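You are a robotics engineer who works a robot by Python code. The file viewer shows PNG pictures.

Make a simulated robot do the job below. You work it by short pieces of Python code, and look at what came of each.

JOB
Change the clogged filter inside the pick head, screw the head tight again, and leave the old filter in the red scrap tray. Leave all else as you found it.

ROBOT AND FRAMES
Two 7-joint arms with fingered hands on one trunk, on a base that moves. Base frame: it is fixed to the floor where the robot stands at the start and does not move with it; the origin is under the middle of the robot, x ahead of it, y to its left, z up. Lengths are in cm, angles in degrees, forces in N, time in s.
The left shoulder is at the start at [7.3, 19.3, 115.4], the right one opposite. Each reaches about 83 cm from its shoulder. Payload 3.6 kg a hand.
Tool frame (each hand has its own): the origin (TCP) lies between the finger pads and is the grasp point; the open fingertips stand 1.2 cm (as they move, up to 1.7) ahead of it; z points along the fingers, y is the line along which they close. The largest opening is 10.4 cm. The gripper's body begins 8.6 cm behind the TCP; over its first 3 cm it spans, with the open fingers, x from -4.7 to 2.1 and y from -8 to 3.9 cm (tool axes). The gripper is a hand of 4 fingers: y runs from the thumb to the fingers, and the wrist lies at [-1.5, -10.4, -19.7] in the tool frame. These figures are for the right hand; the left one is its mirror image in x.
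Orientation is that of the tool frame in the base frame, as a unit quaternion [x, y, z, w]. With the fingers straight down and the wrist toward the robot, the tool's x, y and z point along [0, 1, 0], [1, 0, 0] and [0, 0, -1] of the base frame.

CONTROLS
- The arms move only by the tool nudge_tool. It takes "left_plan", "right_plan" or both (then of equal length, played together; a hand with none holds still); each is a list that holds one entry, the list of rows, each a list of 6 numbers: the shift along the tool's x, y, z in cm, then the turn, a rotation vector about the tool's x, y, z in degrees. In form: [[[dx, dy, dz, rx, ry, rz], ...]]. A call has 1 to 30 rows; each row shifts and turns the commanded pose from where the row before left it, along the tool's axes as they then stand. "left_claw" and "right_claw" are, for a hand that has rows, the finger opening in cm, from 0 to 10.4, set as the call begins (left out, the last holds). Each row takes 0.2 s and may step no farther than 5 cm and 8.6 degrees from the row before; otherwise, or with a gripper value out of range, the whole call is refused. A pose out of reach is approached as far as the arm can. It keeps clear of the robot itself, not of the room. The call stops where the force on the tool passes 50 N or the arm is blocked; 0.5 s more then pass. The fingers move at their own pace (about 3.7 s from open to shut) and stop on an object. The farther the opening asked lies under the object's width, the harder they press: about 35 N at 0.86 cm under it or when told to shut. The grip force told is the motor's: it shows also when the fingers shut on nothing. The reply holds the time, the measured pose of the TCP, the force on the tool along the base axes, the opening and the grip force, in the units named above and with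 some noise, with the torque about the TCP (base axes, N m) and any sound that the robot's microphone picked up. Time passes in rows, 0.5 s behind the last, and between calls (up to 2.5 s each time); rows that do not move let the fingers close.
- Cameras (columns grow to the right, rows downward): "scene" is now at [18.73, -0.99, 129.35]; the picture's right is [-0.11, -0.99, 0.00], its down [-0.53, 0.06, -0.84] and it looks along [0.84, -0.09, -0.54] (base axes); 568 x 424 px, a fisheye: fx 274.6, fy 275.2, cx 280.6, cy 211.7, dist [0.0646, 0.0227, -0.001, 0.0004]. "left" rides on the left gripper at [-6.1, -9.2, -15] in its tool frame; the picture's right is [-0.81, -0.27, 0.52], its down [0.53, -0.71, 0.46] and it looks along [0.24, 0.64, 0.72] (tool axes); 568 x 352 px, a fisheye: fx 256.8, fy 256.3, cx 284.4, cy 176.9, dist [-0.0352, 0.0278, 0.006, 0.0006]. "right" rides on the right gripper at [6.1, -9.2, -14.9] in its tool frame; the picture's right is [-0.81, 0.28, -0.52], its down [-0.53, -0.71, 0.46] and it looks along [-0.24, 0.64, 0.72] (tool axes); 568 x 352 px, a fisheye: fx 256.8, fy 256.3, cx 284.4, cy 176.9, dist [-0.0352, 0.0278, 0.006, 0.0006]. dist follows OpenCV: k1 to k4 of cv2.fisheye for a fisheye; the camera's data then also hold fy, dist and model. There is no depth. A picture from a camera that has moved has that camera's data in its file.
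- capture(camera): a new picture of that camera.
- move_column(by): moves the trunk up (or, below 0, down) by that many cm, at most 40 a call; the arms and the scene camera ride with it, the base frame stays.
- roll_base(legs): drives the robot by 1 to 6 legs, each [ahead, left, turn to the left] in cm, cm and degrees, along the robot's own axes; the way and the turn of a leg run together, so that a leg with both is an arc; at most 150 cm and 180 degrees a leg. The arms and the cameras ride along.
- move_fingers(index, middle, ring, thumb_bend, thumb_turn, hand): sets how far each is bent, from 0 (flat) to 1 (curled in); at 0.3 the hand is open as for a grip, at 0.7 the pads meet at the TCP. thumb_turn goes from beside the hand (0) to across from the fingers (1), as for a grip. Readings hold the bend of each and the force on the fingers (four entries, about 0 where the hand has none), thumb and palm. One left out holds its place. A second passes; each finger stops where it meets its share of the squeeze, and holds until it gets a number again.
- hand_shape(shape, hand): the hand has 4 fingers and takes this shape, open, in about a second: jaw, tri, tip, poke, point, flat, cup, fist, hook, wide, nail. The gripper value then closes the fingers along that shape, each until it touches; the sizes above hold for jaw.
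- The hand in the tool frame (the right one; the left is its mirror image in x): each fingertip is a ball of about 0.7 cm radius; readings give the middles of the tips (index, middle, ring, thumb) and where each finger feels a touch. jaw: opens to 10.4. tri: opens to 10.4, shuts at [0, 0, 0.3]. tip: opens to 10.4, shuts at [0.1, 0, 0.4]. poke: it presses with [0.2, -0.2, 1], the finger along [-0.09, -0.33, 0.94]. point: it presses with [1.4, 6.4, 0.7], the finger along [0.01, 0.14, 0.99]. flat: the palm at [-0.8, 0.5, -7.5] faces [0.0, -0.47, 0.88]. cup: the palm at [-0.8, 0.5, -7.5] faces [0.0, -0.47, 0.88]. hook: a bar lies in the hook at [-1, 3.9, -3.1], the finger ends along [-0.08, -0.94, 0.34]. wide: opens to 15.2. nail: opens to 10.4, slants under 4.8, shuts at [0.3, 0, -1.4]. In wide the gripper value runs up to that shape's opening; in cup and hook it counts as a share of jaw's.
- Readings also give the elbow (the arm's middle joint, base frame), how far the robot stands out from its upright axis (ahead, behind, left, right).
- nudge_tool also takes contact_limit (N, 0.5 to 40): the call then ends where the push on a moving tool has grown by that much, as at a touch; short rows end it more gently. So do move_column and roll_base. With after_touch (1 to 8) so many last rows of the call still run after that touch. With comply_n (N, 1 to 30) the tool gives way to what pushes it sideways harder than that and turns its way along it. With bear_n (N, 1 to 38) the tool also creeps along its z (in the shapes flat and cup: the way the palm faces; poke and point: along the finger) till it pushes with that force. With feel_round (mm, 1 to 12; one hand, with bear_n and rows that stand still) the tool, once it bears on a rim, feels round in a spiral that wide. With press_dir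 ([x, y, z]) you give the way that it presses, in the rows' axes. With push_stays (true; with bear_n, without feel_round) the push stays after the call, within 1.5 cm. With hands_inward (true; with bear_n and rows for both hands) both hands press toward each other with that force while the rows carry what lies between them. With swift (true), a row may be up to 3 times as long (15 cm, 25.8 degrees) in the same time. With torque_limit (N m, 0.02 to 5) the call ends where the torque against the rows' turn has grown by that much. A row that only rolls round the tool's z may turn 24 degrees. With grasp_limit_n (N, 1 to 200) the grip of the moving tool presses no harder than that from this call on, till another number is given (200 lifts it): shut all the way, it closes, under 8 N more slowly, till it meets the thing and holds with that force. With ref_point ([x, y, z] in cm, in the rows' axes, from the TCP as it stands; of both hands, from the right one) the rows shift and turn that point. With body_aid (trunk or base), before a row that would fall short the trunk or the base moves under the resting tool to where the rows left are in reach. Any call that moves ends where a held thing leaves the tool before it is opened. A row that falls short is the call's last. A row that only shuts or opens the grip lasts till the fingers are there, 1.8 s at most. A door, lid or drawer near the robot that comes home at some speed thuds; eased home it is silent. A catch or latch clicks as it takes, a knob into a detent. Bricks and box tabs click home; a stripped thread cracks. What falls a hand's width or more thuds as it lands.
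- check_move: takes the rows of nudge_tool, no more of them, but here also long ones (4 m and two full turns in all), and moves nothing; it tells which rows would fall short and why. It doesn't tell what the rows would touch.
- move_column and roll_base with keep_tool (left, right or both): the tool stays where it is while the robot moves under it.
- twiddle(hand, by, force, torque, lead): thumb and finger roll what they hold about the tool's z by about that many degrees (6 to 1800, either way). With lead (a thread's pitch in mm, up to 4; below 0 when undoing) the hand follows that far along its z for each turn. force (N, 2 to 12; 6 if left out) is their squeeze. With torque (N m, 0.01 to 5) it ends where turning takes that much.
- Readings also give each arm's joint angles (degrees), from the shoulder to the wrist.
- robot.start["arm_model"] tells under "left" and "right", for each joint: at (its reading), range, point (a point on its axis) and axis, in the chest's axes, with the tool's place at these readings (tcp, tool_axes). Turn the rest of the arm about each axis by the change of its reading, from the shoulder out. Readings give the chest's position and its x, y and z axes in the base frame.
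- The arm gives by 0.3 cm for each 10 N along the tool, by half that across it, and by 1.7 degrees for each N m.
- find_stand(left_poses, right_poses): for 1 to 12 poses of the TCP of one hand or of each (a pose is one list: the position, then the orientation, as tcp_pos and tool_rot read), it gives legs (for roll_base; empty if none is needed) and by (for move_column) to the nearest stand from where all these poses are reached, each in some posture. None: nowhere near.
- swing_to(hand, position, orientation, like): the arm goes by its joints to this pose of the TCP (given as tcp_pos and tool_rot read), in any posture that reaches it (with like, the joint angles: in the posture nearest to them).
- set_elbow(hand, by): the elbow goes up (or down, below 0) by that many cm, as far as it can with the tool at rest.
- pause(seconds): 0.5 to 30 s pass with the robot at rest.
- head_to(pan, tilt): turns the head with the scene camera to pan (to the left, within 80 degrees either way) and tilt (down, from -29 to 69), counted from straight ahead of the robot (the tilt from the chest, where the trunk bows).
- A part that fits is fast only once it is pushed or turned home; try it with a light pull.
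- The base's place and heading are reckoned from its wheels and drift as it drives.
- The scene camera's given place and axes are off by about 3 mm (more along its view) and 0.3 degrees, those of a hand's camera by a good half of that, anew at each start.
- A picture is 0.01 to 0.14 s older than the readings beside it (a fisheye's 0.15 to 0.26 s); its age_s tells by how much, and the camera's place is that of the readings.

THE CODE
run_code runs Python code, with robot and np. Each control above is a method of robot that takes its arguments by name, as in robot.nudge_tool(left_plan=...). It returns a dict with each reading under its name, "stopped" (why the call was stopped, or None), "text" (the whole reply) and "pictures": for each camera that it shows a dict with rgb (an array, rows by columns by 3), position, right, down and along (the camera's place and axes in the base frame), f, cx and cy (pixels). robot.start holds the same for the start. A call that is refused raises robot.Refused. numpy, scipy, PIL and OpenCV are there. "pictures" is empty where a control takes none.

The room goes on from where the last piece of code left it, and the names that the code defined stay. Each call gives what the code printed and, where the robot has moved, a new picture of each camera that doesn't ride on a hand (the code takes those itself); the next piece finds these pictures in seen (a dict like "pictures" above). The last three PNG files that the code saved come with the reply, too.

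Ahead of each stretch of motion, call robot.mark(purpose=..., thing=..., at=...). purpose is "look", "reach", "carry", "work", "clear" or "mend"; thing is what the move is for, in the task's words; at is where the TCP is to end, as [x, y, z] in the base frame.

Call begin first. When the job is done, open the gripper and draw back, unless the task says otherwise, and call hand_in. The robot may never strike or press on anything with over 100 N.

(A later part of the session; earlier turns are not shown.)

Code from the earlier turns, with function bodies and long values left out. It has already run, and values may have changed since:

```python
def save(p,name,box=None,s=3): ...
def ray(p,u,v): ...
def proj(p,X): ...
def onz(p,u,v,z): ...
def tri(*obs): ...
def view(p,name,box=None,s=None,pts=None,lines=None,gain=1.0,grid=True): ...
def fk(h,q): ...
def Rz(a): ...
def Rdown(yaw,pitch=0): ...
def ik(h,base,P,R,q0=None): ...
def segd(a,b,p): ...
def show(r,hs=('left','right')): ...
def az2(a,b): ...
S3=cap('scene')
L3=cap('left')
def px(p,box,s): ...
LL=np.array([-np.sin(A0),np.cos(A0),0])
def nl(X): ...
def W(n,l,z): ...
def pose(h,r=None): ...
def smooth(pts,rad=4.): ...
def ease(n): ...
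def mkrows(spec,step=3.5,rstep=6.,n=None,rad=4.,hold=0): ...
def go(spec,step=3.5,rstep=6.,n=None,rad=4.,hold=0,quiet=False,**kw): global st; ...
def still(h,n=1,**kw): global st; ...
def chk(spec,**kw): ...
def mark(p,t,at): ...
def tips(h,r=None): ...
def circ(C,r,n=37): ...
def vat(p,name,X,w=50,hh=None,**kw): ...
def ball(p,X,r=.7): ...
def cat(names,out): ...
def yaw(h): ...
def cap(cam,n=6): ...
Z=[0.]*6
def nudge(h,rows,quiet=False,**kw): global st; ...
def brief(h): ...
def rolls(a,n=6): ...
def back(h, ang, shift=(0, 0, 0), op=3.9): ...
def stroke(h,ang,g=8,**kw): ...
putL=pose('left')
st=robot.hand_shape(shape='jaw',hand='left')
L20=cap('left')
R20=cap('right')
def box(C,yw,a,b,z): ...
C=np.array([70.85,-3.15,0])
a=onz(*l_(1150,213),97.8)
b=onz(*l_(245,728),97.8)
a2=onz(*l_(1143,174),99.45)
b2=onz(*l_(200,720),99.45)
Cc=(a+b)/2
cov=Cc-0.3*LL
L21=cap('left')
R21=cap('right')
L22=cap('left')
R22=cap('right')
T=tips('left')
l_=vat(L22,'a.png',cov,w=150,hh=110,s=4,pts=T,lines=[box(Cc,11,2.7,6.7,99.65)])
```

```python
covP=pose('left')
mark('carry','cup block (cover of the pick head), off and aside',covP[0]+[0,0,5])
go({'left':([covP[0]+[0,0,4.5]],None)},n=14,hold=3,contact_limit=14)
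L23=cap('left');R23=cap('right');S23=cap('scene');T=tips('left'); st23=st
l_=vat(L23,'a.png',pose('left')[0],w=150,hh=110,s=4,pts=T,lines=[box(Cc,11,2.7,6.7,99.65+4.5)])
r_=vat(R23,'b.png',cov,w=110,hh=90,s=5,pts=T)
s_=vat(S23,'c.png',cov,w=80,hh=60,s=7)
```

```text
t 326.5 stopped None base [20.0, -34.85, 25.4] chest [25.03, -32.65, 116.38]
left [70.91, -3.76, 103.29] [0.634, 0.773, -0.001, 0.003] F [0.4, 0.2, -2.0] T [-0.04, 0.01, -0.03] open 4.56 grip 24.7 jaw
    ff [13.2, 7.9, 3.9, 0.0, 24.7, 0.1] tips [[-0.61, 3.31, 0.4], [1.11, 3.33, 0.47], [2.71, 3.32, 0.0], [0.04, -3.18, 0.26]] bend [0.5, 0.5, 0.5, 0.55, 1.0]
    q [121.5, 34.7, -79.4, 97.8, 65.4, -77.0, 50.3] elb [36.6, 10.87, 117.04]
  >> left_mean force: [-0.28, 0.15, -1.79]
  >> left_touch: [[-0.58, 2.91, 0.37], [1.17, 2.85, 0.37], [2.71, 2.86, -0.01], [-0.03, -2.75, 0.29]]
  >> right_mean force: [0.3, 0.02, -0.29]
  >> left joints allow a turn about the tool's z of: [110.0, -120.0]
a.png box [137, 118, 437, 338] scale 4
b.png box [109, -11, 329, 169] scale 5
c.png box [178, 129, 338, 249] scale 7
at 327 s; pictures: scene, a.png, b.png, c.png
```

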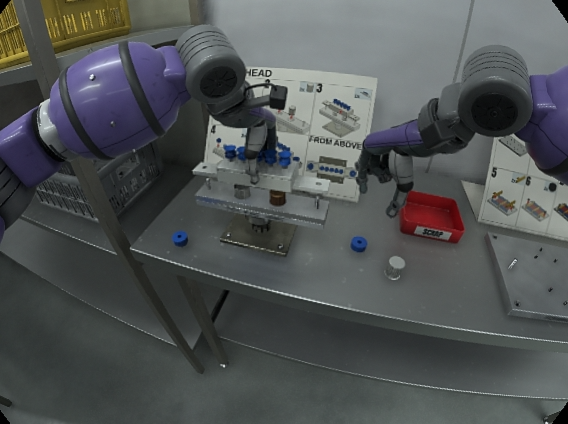

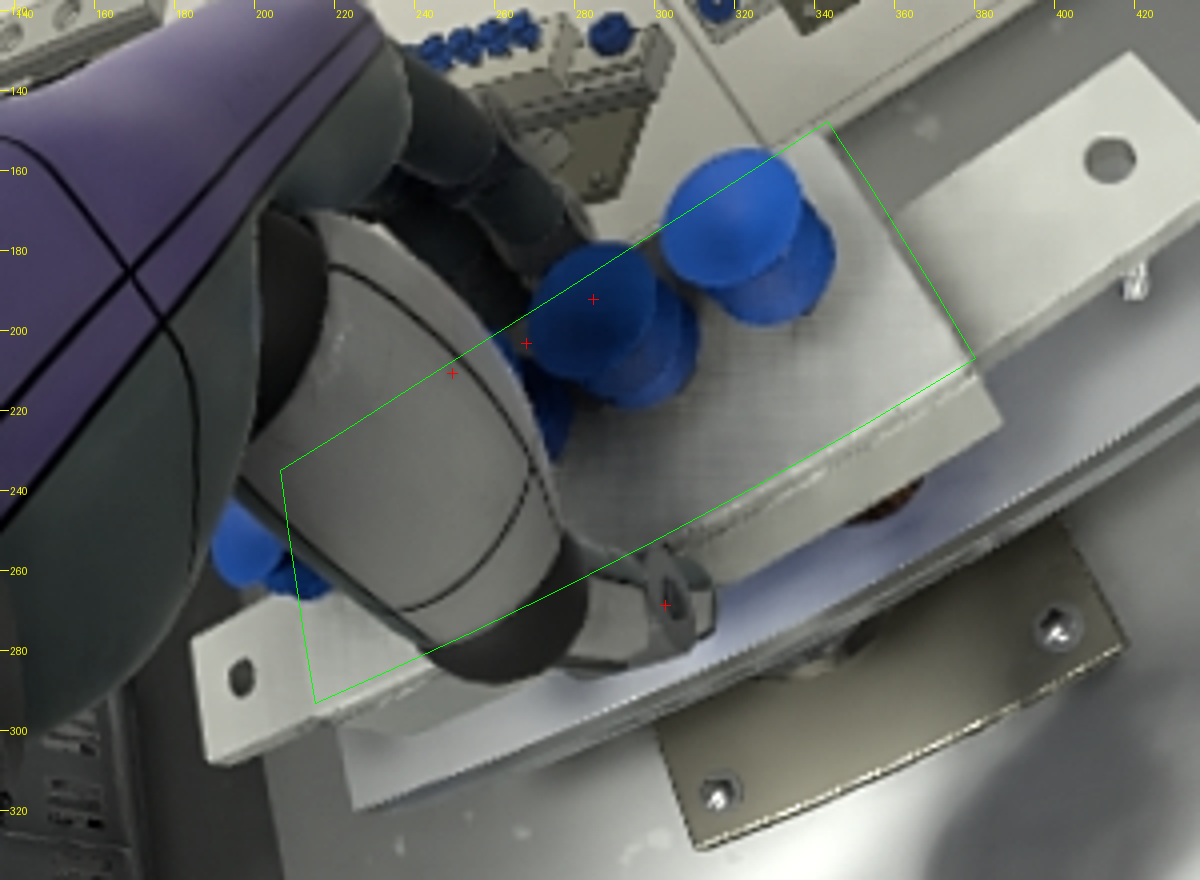

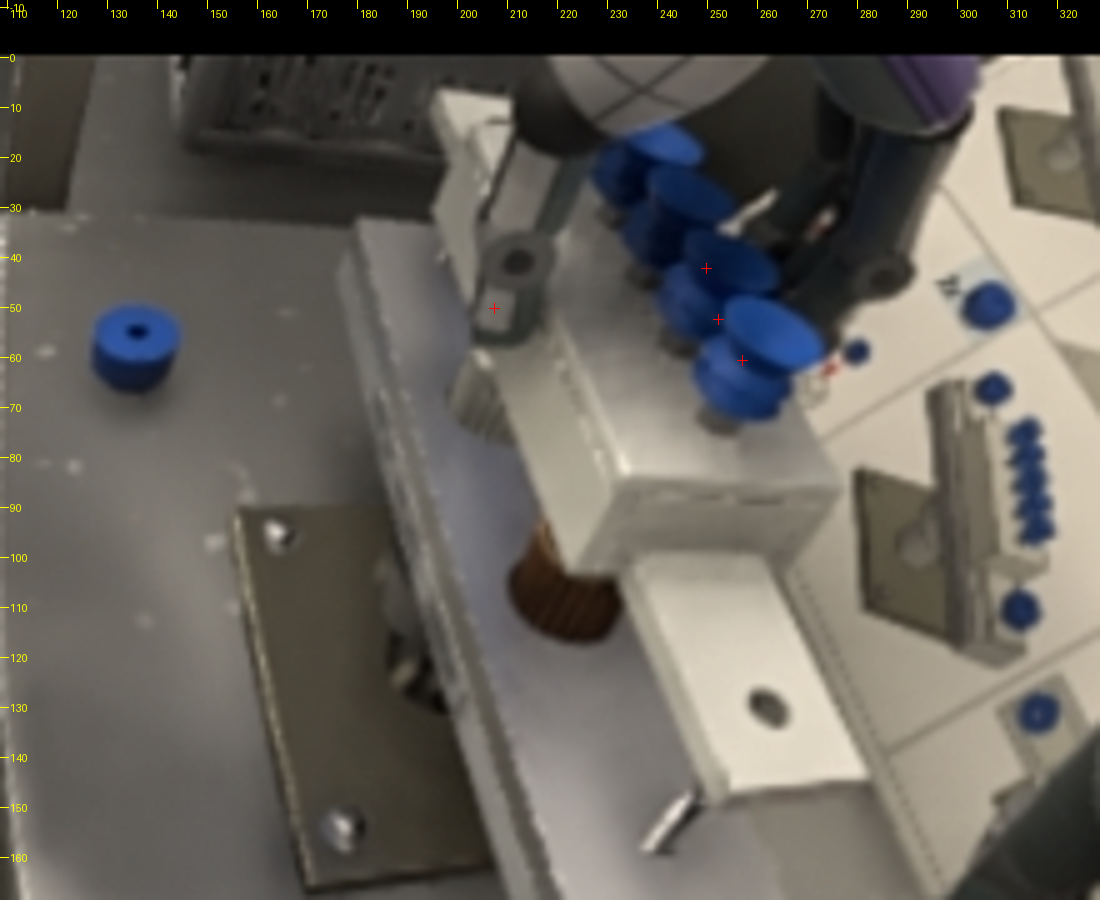

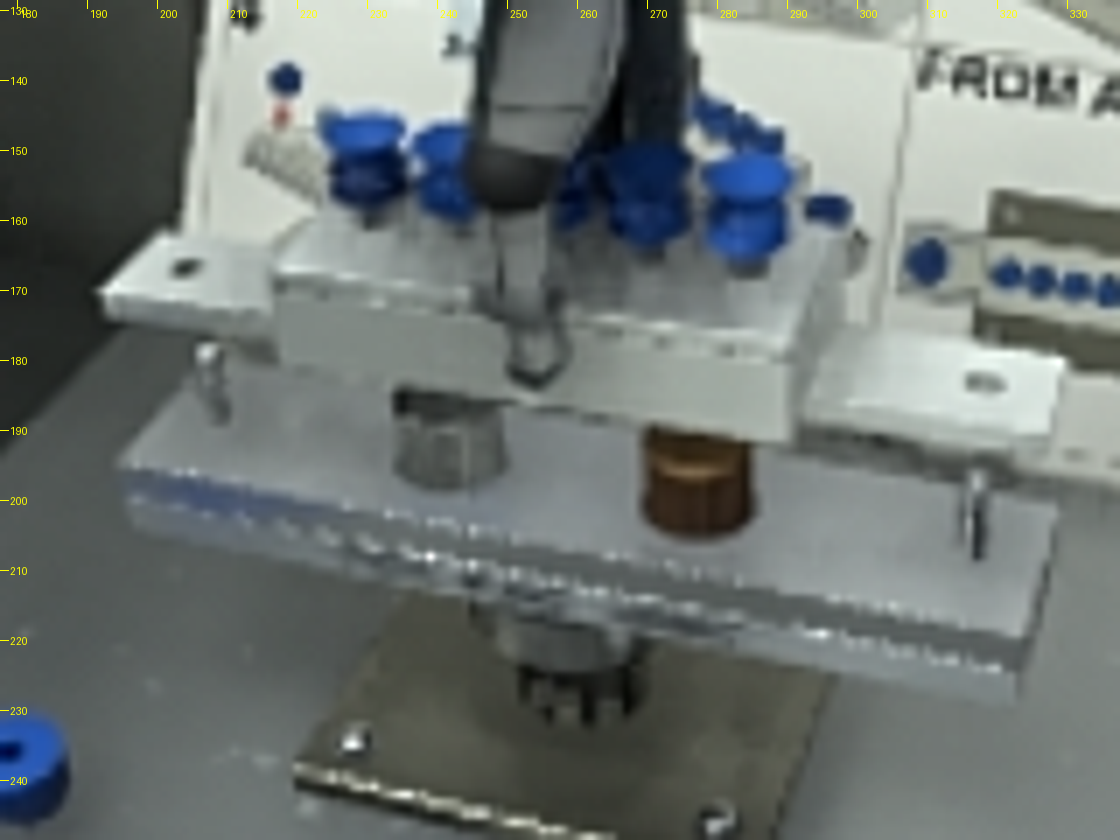

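```python
aside=W(58,-6,103.6)
mark('carry','cup block (cover of the pick head), off and aside',aside)
go({'left':([aside],None)},step=2.2)
L24=cap('left');R24=cap('right');S24=cap('scene'); st24=st
f0=W(69.25,-19.4,99)
r_=vat(R24,'b.png',f0,w=70,hh=70,s=7,pts=[f0])
s_=vat(S24,'c.png',f0,w=60,hh=40,s=10,pts=[f0])
vat(R24,'a.png',[71.5,-30.7,91],w=50,s=8)
```

```text
t 329.0 stopped None base [20.0, -34.85, 25.4] chest [25.03, -32.65, 116.38]
left [58.23, 4.04, 103.53] [0.634, 0.773, 0.0, 0.002] F [0.8, 0.2, -1.7] T [-0.02, 0.0, 0.02] open 4.56 grip 24.8 jaw
    ff [13.1, 7.7, 3.8, 0.1, 24.7, 0.0] tips [[-0.61, 3.31, 0.4], [1.11, 3.33, 0.47], [2.71, 3.32, 0.0], [0.04, -3.18, 0.26]] bend [0.5, 0.5, 0.5, 0.55, 1.0]
    q [119.7, 62.1, -75.1, 119.6, 72.1, -76.0, 44.7] elb [22.65, 16.59, 116.39]
  >> left_touch: [[-0.71, 2.9, 0.47], [1.12, 2.96, 0.39], [2.77, 2.82, 0.04], [-0.1, -2.64, 0.27]]
  >> left joints allow a turn about the tool's z of: [190.0, -150.0]
b.png box [156, 26, 296, 166] scale 7
c.png box [216, 152, 336, 232] scale 10
a.png box [184, 263, 284, 363] scale 8
at 329 s; pictures: scene, b.png, c.png, a.png
```

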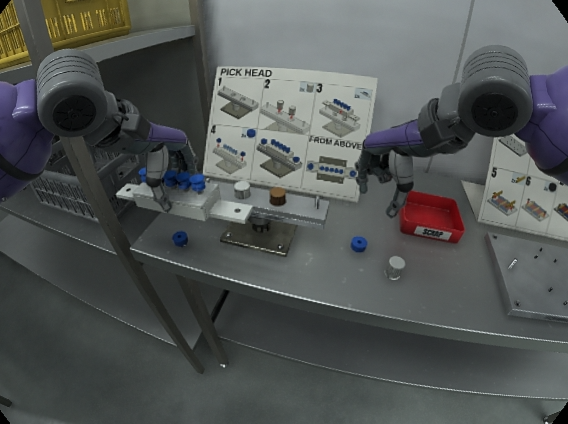

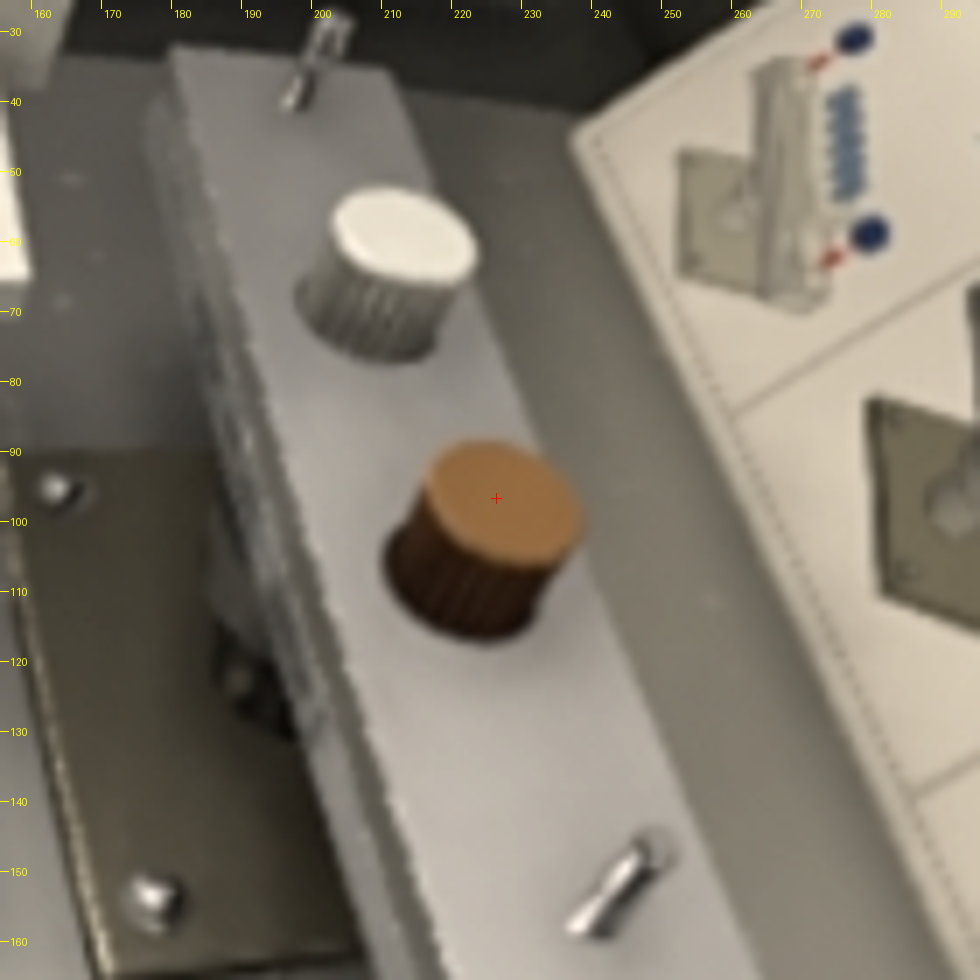

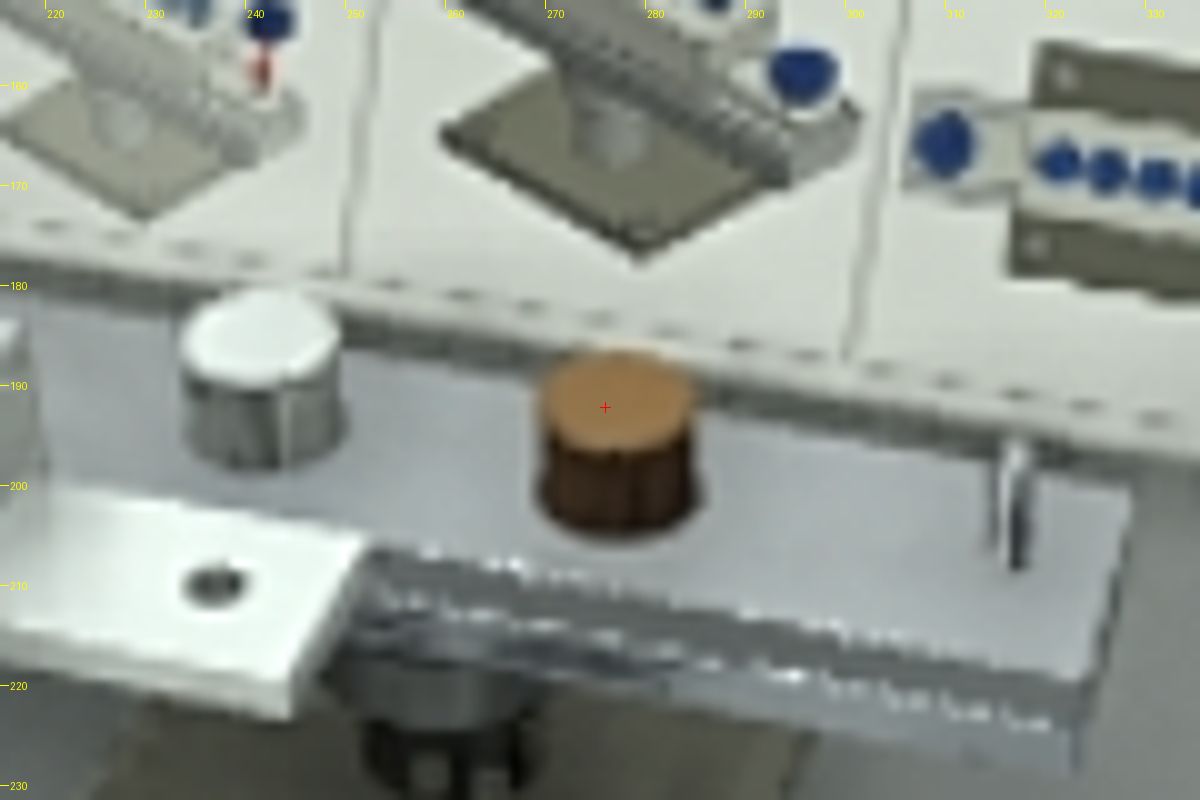

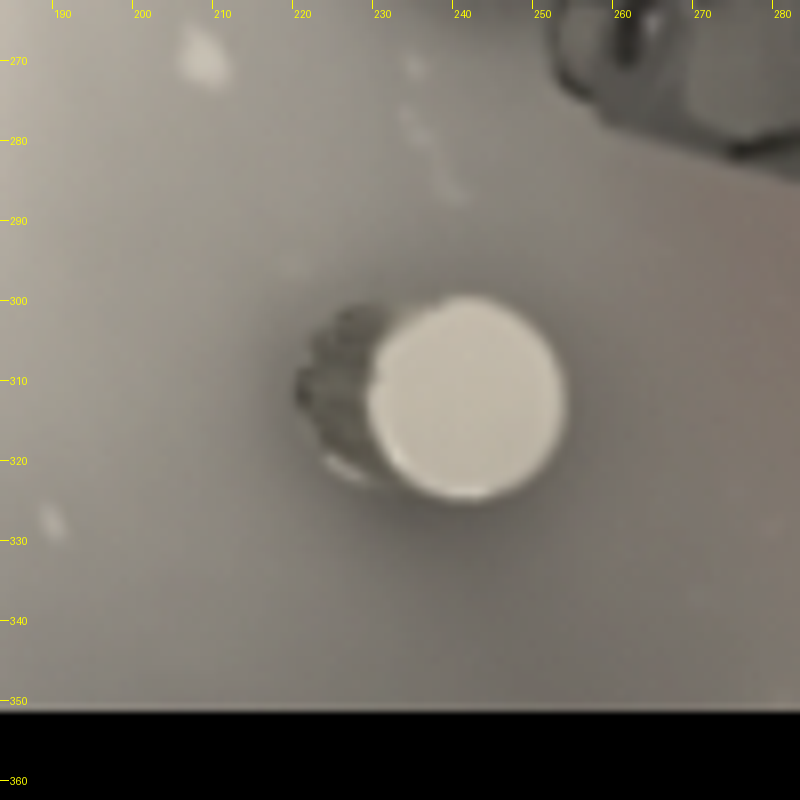

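```python
f0=onz(*r_(505,503),99.05); print(f0,nl(f0),tri(r_(505,503),s_(617,401)))
fn=onz(R24,241.8,312.2,92.2); print('new',fn,tri((R24,241.8,312.2),px(S3,(150,110),4)(987,608)))
mark('reach','clogged filter',f0+[0,0,-.3])
go({'right':([f0+[0,-1,5.5],f0+[0,0,2.8]],Rdown(35))},step=2.6,right_claw=4.6,contact_limit=None) if False else go({'right':([f0+[0,-1,5.5],f0+[0,0,2.8]],Rdown(35))},step=2.6)
R25=cap('right');S25=cap('scene');L25=cap('left');T=tips('right'); st25=st
r_=vat(R25,'c.png',f0+[0,0,1],w=60,pts=[T[0],T[3],f0],lines=[circ(f0,1.35),circ(f0-[0,0,1.9],1.5)])
l_=vat(L25,'b.png',f0+[0,0,1],w=45,s=8,pts=[T[0],T[3],f0])
```

```text
[71.68021469 -7.20618567 99.05      ] [ 69.34 -19.54  99.05] (array([71.63, -7.29, 99.15]), [0.01, 0.01])
new [ 71.89205952 -30.63327536  92.2       ] (array([ 71.91, -30.79,  92.15]), [0.15, 0.15])
t 331.4 stopped None base [20.0, -34.85, 25.4] chest [25.03, -32.62, 116.29]
right [71.44, -7.03, 102.04] [0.462, 0.887, -0.001, -0.001] F [-0.1, -0.3, 0.2] T [0.02, 0.03, 0.02] open 4.73 grip 0.0 tip
    ff [0.0, 0.1, 0.0, 0.0, 0.0, 0.0] tips [[0.01, 3.16, 0.36], [-0.73, -0.35, -4.78], [-2.45, -0.68, -5.57], [0.02, -3.23, 0.31]] bend [0.51, 0.93, 0.95, 0.52, 1.0]
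    q [134.0, 18.5, -97.7, 91.7, -110.2, 71.0, -111.1] elb [64.77, -43.14, 122.79]
  >> left_touch: [[-0.58, 2.9, 0.37], [1.02, 2.82, 0.39], [2.71, 2.93, 0.05], [0.25, -2.72, 0.31]]
  >> right joints allow a turn about the tool's z of: [90.0, -40.0]
c.png box [209, 174, 329, 294] scale 8
b.png box [334, 40, 424, 130] scale 8
at 331 s; pictures: scene, c.png, b.png
```

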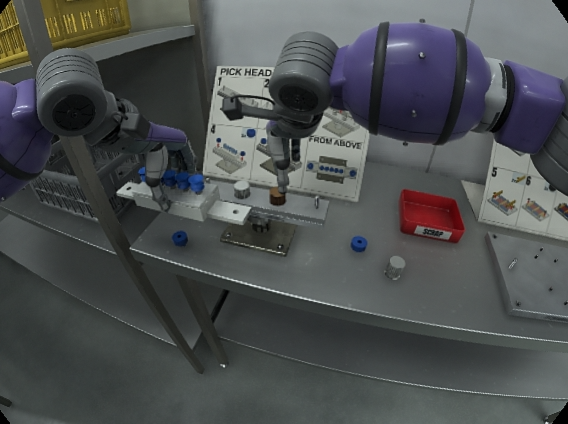

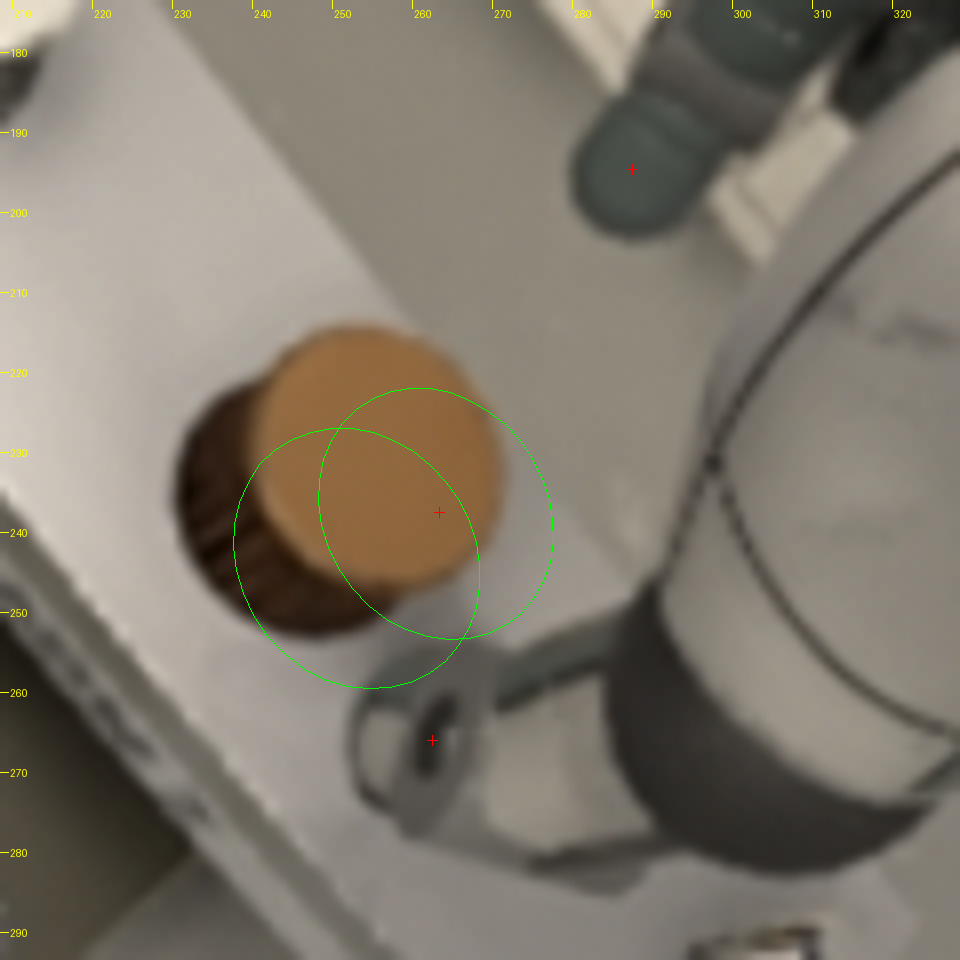

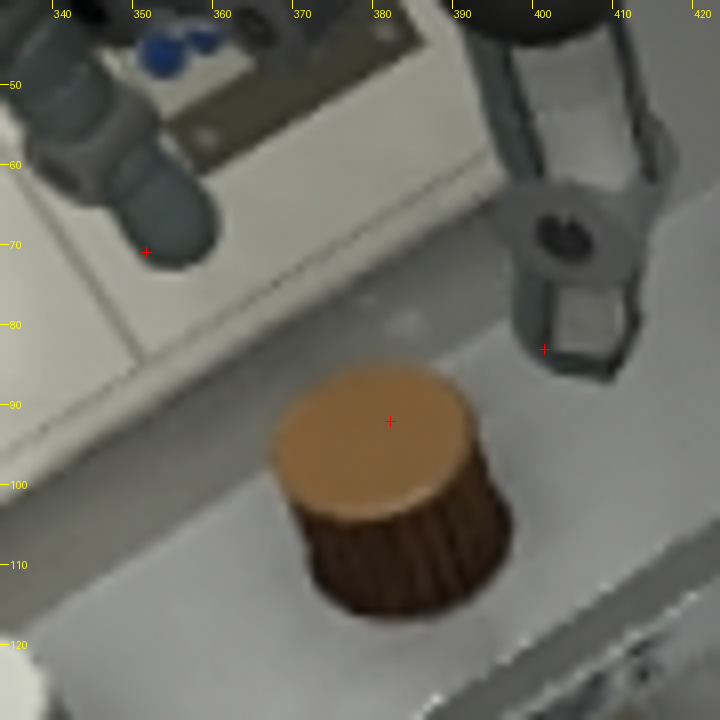

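```python
R26=cap('right');L26=cap('left'); print(R25['position'],R26['position'],R25['age_s'],R26['age_s'])
r_=vat(R26,'c.png',f0+[0,0,1],w=60,pts=[T[0],T[3],f0],lines=[circ(f0,1.35),circ(f0-[0,0,1.9],1.5)])
l_=vat(L26,'b.png',f0+[0,0,1],w=45,s=8,pts=[T[0],T[3],f0])
print(robot.capture(camera='right')['text'])
```

```text
[ 60.49  -7.22 116.97] [ 60.49  -7.22 116.97] 0.22 0.22
c.png box [209, 174, 329, 294] scale 8
b.png box [334, 40, 424, 130] scale 8
taken
at 331 s; pictures: c.png, b.png
```

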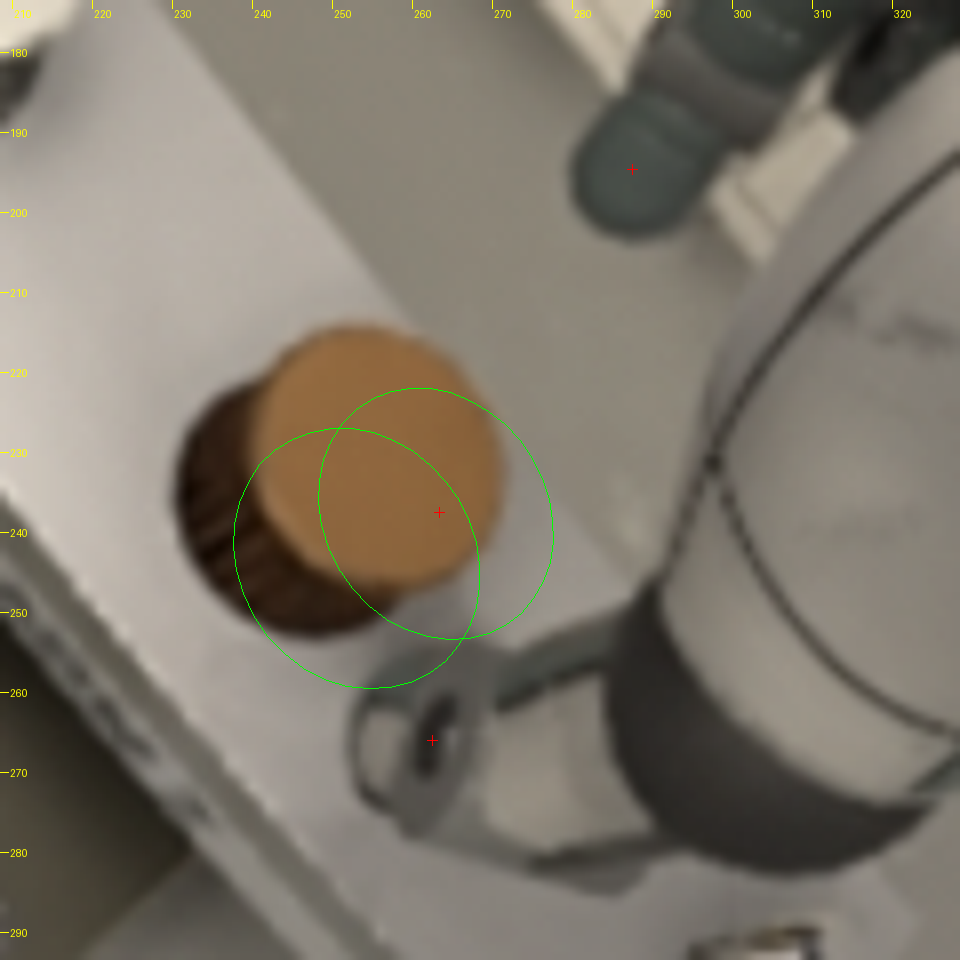

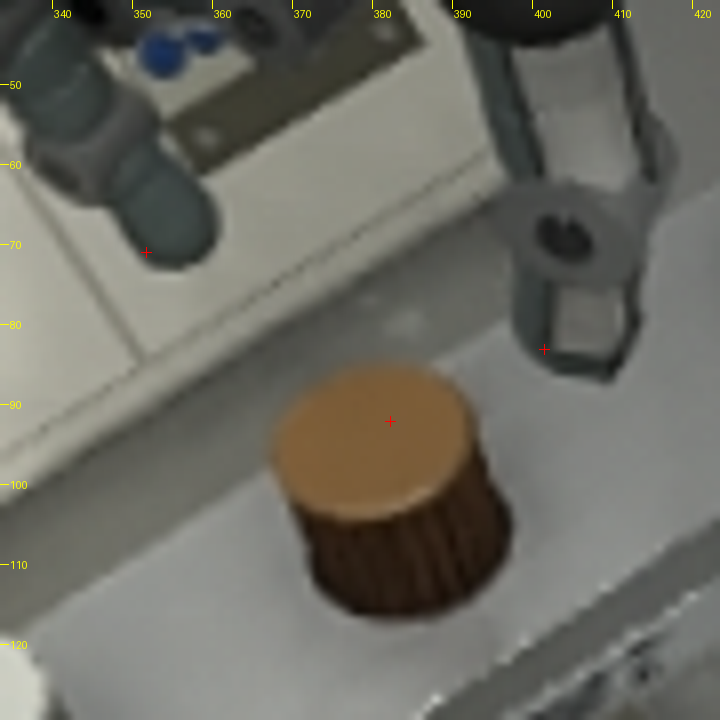

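```python
st=robot.pause(seconds=.5); brief('right'); T=tips('right')
R26=cap('right');L26=cap('left')
r_=vat(R26,'c.png',f0+[0,0,1],w=60,pts=[T[0],T[3],f0],lines=[circ(f0,1.35),circ(f0-[0,0,1.9],1.5)])
l_=vat(L26,'b.png',f0+[0,0,1],w=45,s=8,pts=[T[0],T[3],f0])
```

```text
331.9 [71.43, -7.05, 102.05] yaw 35.0 F [0.2, -0.1, 0.3] [-0.05, -0.1, 0.16] T [0.0, 0.0, 0.01] op 4.73 ff [0.1, 0.0, 0.0, 0.1, 0.0, 0.0]   []
c.png box [209, 173, 329, 293] scale 8
b.png box [334, 40, 424, 130] scale 8
at 332 s; pictures: scene, c.png, b.png
```

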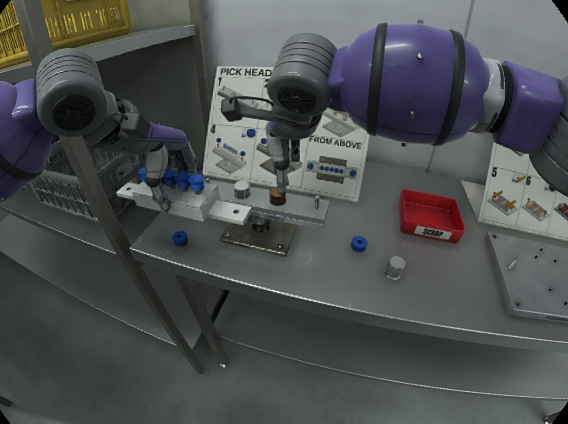

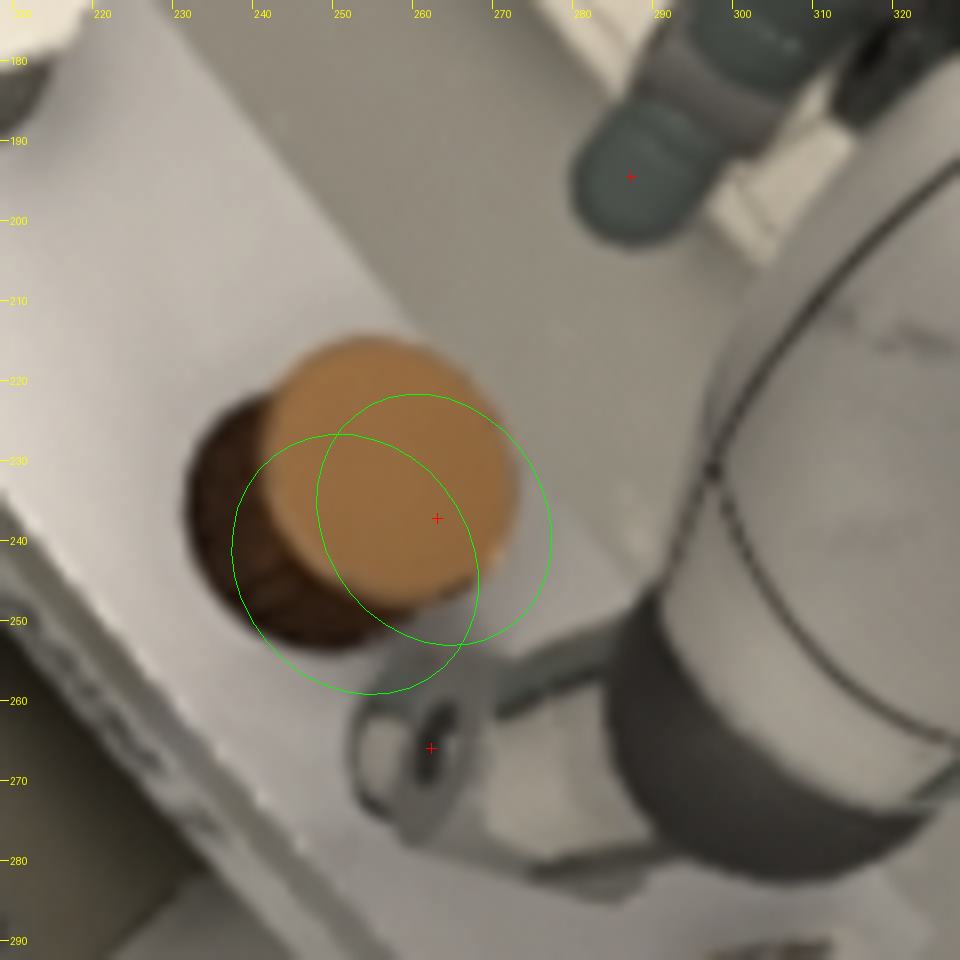

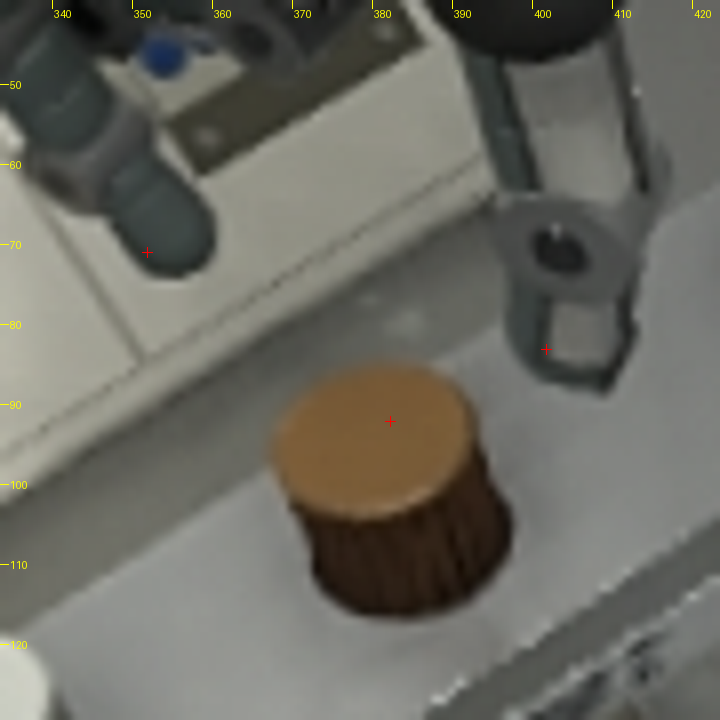

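```python
f1=onz(*r_(390,470),99.05); print(f1,tri(r_(390,470),l_(352,460)))
mark('reach','clogged filter',f1+[0,0,-.35])
go({'right':([f1+[0,0,1.5],f1+[0,0,-.35]],Rdown(35))},step=1.0,contact_limit=6,right_claw=4.1,hold=2)
R27=cap('right');L27=cap('left');T=tips('right'); st27=st
r_=vat(R27,'c.png',f1,w=60,pts=[T[0],T[3],f1],lines=[circ(f1,1.4),circ(f1-[0,0,1.9],1.5)])
l_=vat(L27,'b.png',f0+[0,0,1],w=45,s=8,pts=[T[0],T[3],f1])
```

```text
[71.47763076 -6.53908808 99.05      ] (array([71.74, -6.51, 98.63]), [0.01, 0.01])
t 333.9 stopped None base [20.0, -34.85, 25.4] chest [25.04, -32.64, 116.29]
right [71.64, -6.66, 98.67] [0.462, 0.887, 0.001, 0.003] F [-0.2, 0.4, 0.1] T [0.03, 0.01, -0.02] open 4.18 grip 0.1 tip
    ff [0.0, 0.1, 0.0, 0.1, 0.0, 0.0] tips [[-0.01, 2.7, 0.38], [-0.73, -0.35, -4.78], [-2.45, -0.68, -5.57], [-0.04, -2.82, 0.33]] bend [0.54, 0.93, 0.95, 0.53, 1.0]
    q [130.7, 18.0, -99.8, 92.1, -114.6, 68.6, -108.4] elb [64.9, -42.57, 120.88]
  >> left_mean force: [0.23, -0.13, -1.83]
  >> left_touch: [[-0.65, 2.87, 0.44], [1.08, 2.85, 0.38], [2.76, 2.93, -0.03], [0.14, -2.68, 0.31]]
  >> right_mean force: [-0.3, 0.52, 0.4]
  >> right joints allow a turn about the tool's z of: [90.0, -40.0]
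c.png box [220, 163, 340, 283] scale 8
b.png box [334, 40, 424, 130] scale 8
at 334 s; pictures: scene, c.png, b.png
```

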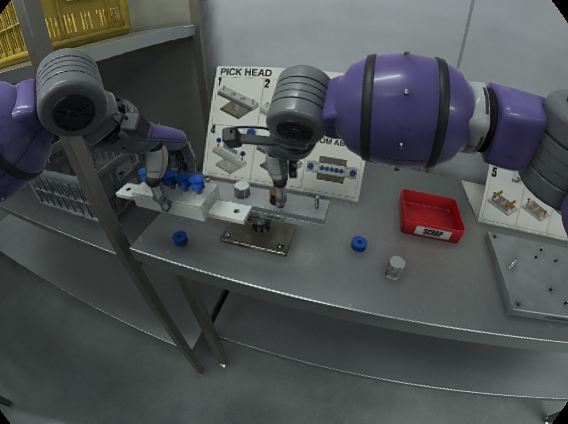

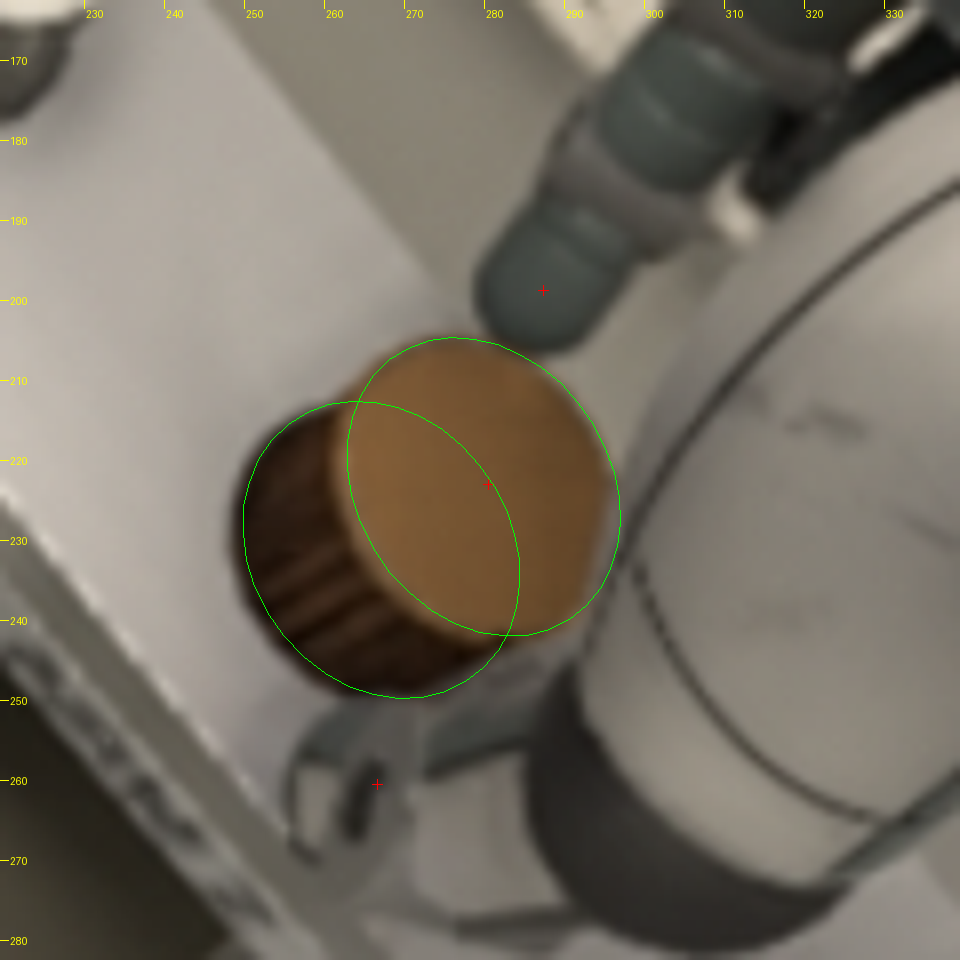

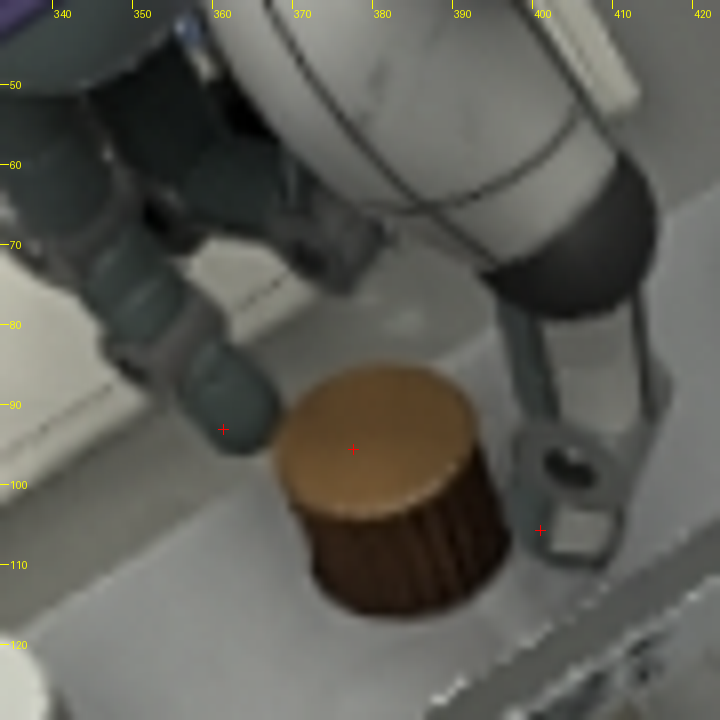

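```python
f2=onz(*r_(478,487),99.0); P,R=pose('right'); d=R.T@(f2-P); print(f2,d)
nudge('right',[[d[0]*.85,d[1]*.85,0.05,0,0,0]]+[Z]*6,right_claw=0,grasp_limit_n=10)
R28=cap('right');L28=cap('left'); st28=st; fP=pose('right')
vat(R28,'a.png',f1,w=60,s=6)
if st['right_opening']>1.8 and min(st['right_finger forces'][0],st['right_finger forces'][4])>4:
    mark('carry','clogged filter, to the red scrap tray',[87.5,-36.5,92.3])
    go({'right':([fP[0]+[0,0,4.6]],None)},n=12,contact_limit=8,hold=2)
R29=cap('right');L29=cap('left');S29=cap('scene');T=tips('right'); st29=st
r_=vat(R29,'c.png',f1+[0,0,2],w=60,pts=[T[0],T[3],f2],lines=[circ(f2-[0,0,1.85],1.5)])
l_=vat(L29,'b.png',f0+[0,0,1],w=45,s=8,pts=[T[0],T[3],f1])
s3=px(S3,(150,110),4)
print('tray',[tri((L3,*a),(S3,*b))[0] for a,b in (((461,61),(403,189.5)),((489,97),(402,223)),((541,74),(462,231)))], onz(L3,507,45,92.3))
```

```text
[71.3955004  -6.51464428 99.        ] [ 0.25779962 -0.1155243  -0.33166524]
335.8 [71.47, -6.66, 98.35] yaw 35.0 F [0.0, -0.3, 0.0] [0.18, 0.26, 0.25] T [-0.01, 0.01, 0.03] op 2.53 ff [5.5, 0.0, 0.0, 0.0, 5.4, 0.1] [[-0.05, 1.62, 0.35], None, None, [-0.07, -1.4, 0.3]]  []
a.png box [224, 161, 344, 281] scale 6
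t 338.7 stopped None base [20.0, -34.85, 25.4] chest [25.04, -32.64, 116.29]
right [71.45, -6.69, 103.15] [0.462, 0.887, 0.001, 0.003] F [-0.2, 0.0, -0.4] T [-0.01, 0.01, -0.01] open 2.46 grip 9.9 tip
    ff [9.6, 0.1, 0.0, 0.1, 9.5, 0.0] tips [[0.04, 2.05, 0.36], [-0.88, -0.21, -5.95], [-2.47, -0.46, -6.62], [-0.08, -1.92, 0.24]] bend [0.59, 1.0, 1.0, 0.62, 1.0]
    q [134.7, 17.7, -96.6, 90.8, -109.7, 71.9, -111.7] elb [64.43, -42.74, 123.23]
  >> left_mean force: [0.27, 0.23, -2.37]
  >> left_touch: [[-0.59, 2.89, 0.53], [1.15, 2.84, 0.35], [2.82, 2.78, 0.13], [0.01, -2.63, 0.3]]
  >> right_mean force: [0.4, -0.06, -0.61]
  >> right_touch: [[-0.12, 1.58, 0.33], -, -, [-0.11, -1.25, 0.29]]
  >> right joints allow a turn about the tool's z of: [90.0, -40.0]
c.png box [205, 174, 325, 294] scale 8
b.png box [334, 40, 424, 130] scale 8
tray [array([ 94.66, -28.51,  92.55]), array([ 84.  , -30.33,  91.4 ]), array([ 85.75, -42.99,  92.96])] [ 96.94357411 -41.15628528  92.3       ]
at 339 s; pictures: scene, a.png, c.png, b.png
```

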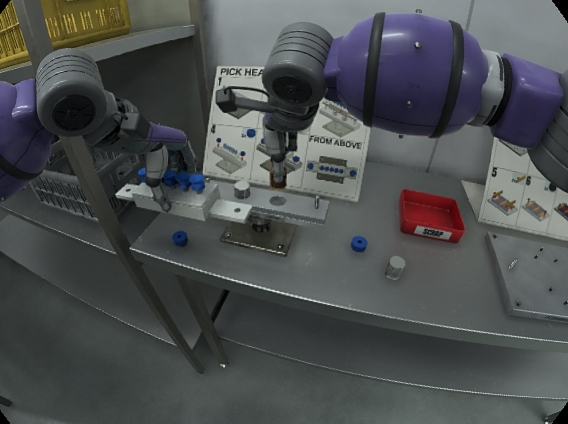

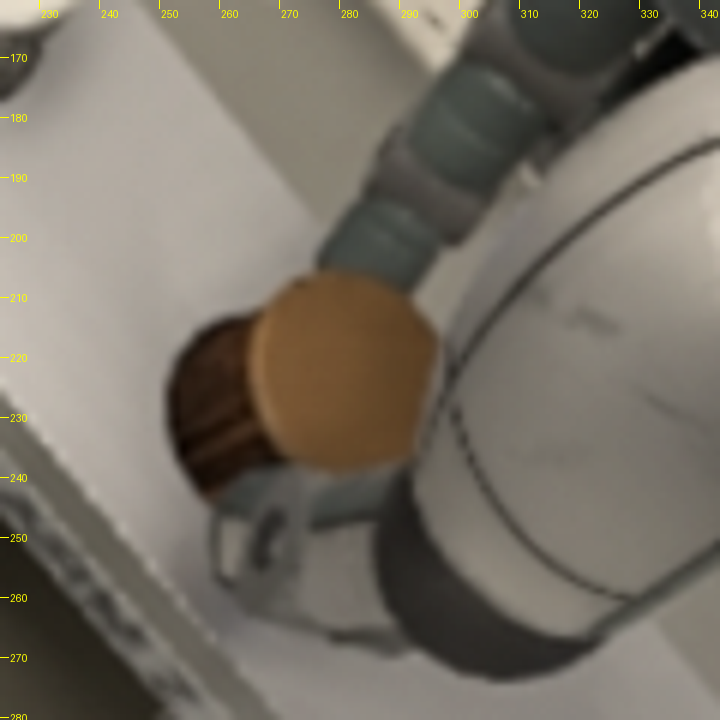

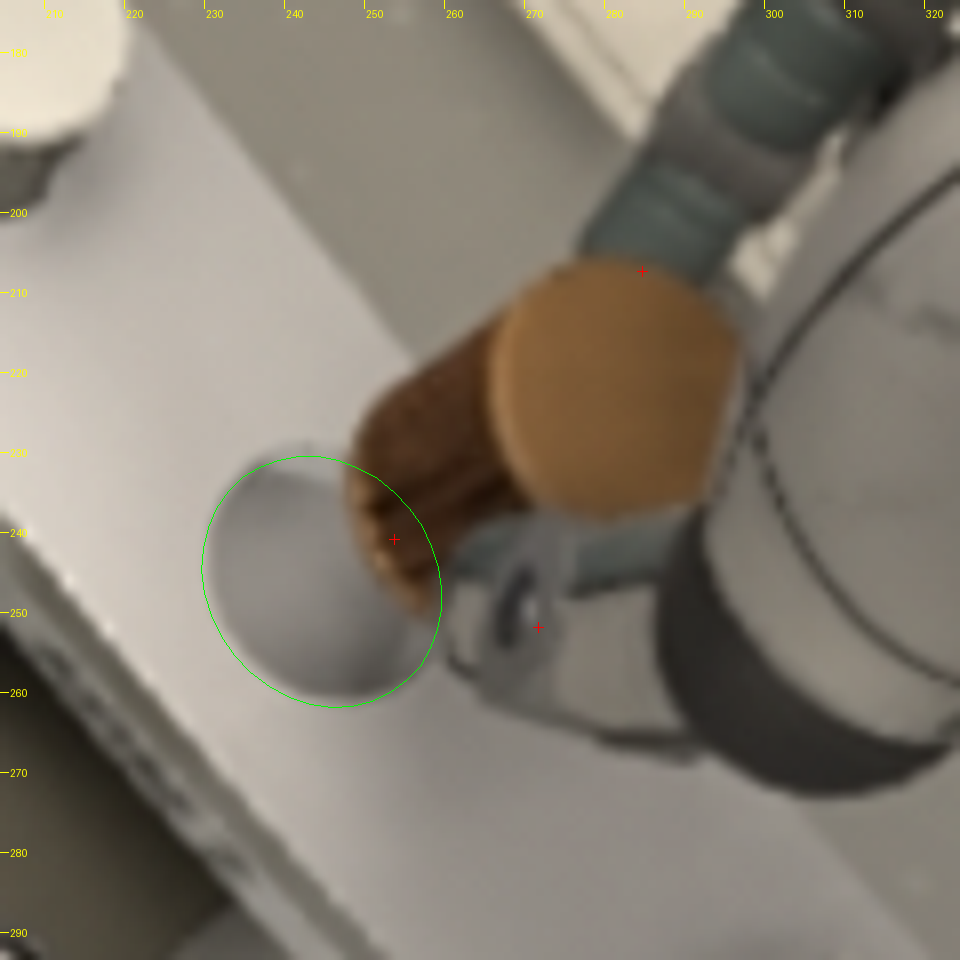

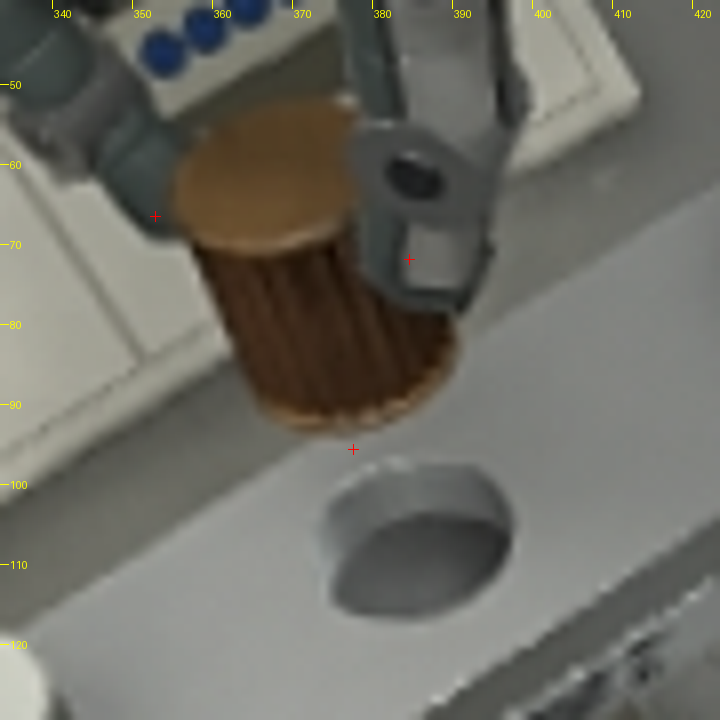

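```python
tray=np.array([89.8,-35.7,91.8])
mark('carry','clogged filter, to the red scrap tray',tray)
sp={'right':([[72.5,-8.5,105.5],[89.8,-35.7,102],[89.8,-35.7,96.5]],Rdown(30))}
chk(sp,step=3.2,rad=5)
go(sp,step=3.2,rad=5,hold=1)
R30=cap('right');S30=cap('scene'); P=pose('right')[0]
vat(R30,'a.png',tray,w=110,hh=90,s=4,pts=[[P[0],P[1],88.8]])
vat(S30,'b.png',tray,w=60,hh=50,s=7,pts=[[P[0],P[1],88.8]])
```

```text
every row is in reach
right fingertips at the last pose, as now bent (base frame): [[91.5, -34.5, 96.0], [90.0, -36.3, 102.3], [90.7, -37.9, 103.0], [88.1, -36.5, 96.1]]
t 342.6 stopped None base [20.0, -34.85, 25.4] chest [24.99, -32.67, 116.39]
right [89.63, -35.62, 96.2] [0.501, 0.865, -0.001, -0.001] F [-0.5, 0.1, -1.0] T [0.0, 0.01, -0.02] open 2.46 grip 9.6 tip
    ff [9.7, 0.1, 0.0, 0.1, 9.3, 0.0] tips [[0.04, 2.05, 0.36], [-0.88, -0.21, -5.95], [-2.47, -0.46, -6.62], [-0.08, -1.92, 0.24]] bend [0.59, 1.0, 1.0, 0.62, 1.0]
    q [125.4, 57.9, -98.0, 87.7, -104.5, 54.6, -149.1] elb [62.59, -63.8, 117.03]
  >> left_touch: [[-0.58, 2.88, 0.42], [1.15, 2.81, 0.39], [2.67, 2.74, -0.04], [0.02, -2.86, 0.24]]
  >> right_touch: [[-0.1, 1.61, 0.38], -, -, [-0.03, -1.33, 0.34]]
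  >> right joints allow a turn about the tool's z of: [120.0, -10.0]
a.png box [144, 151, 364, 331] scale 4
b.png box [369, 163, 489, 263] scale 7
at 343 s; pictures: scene, a.png, b.png
```

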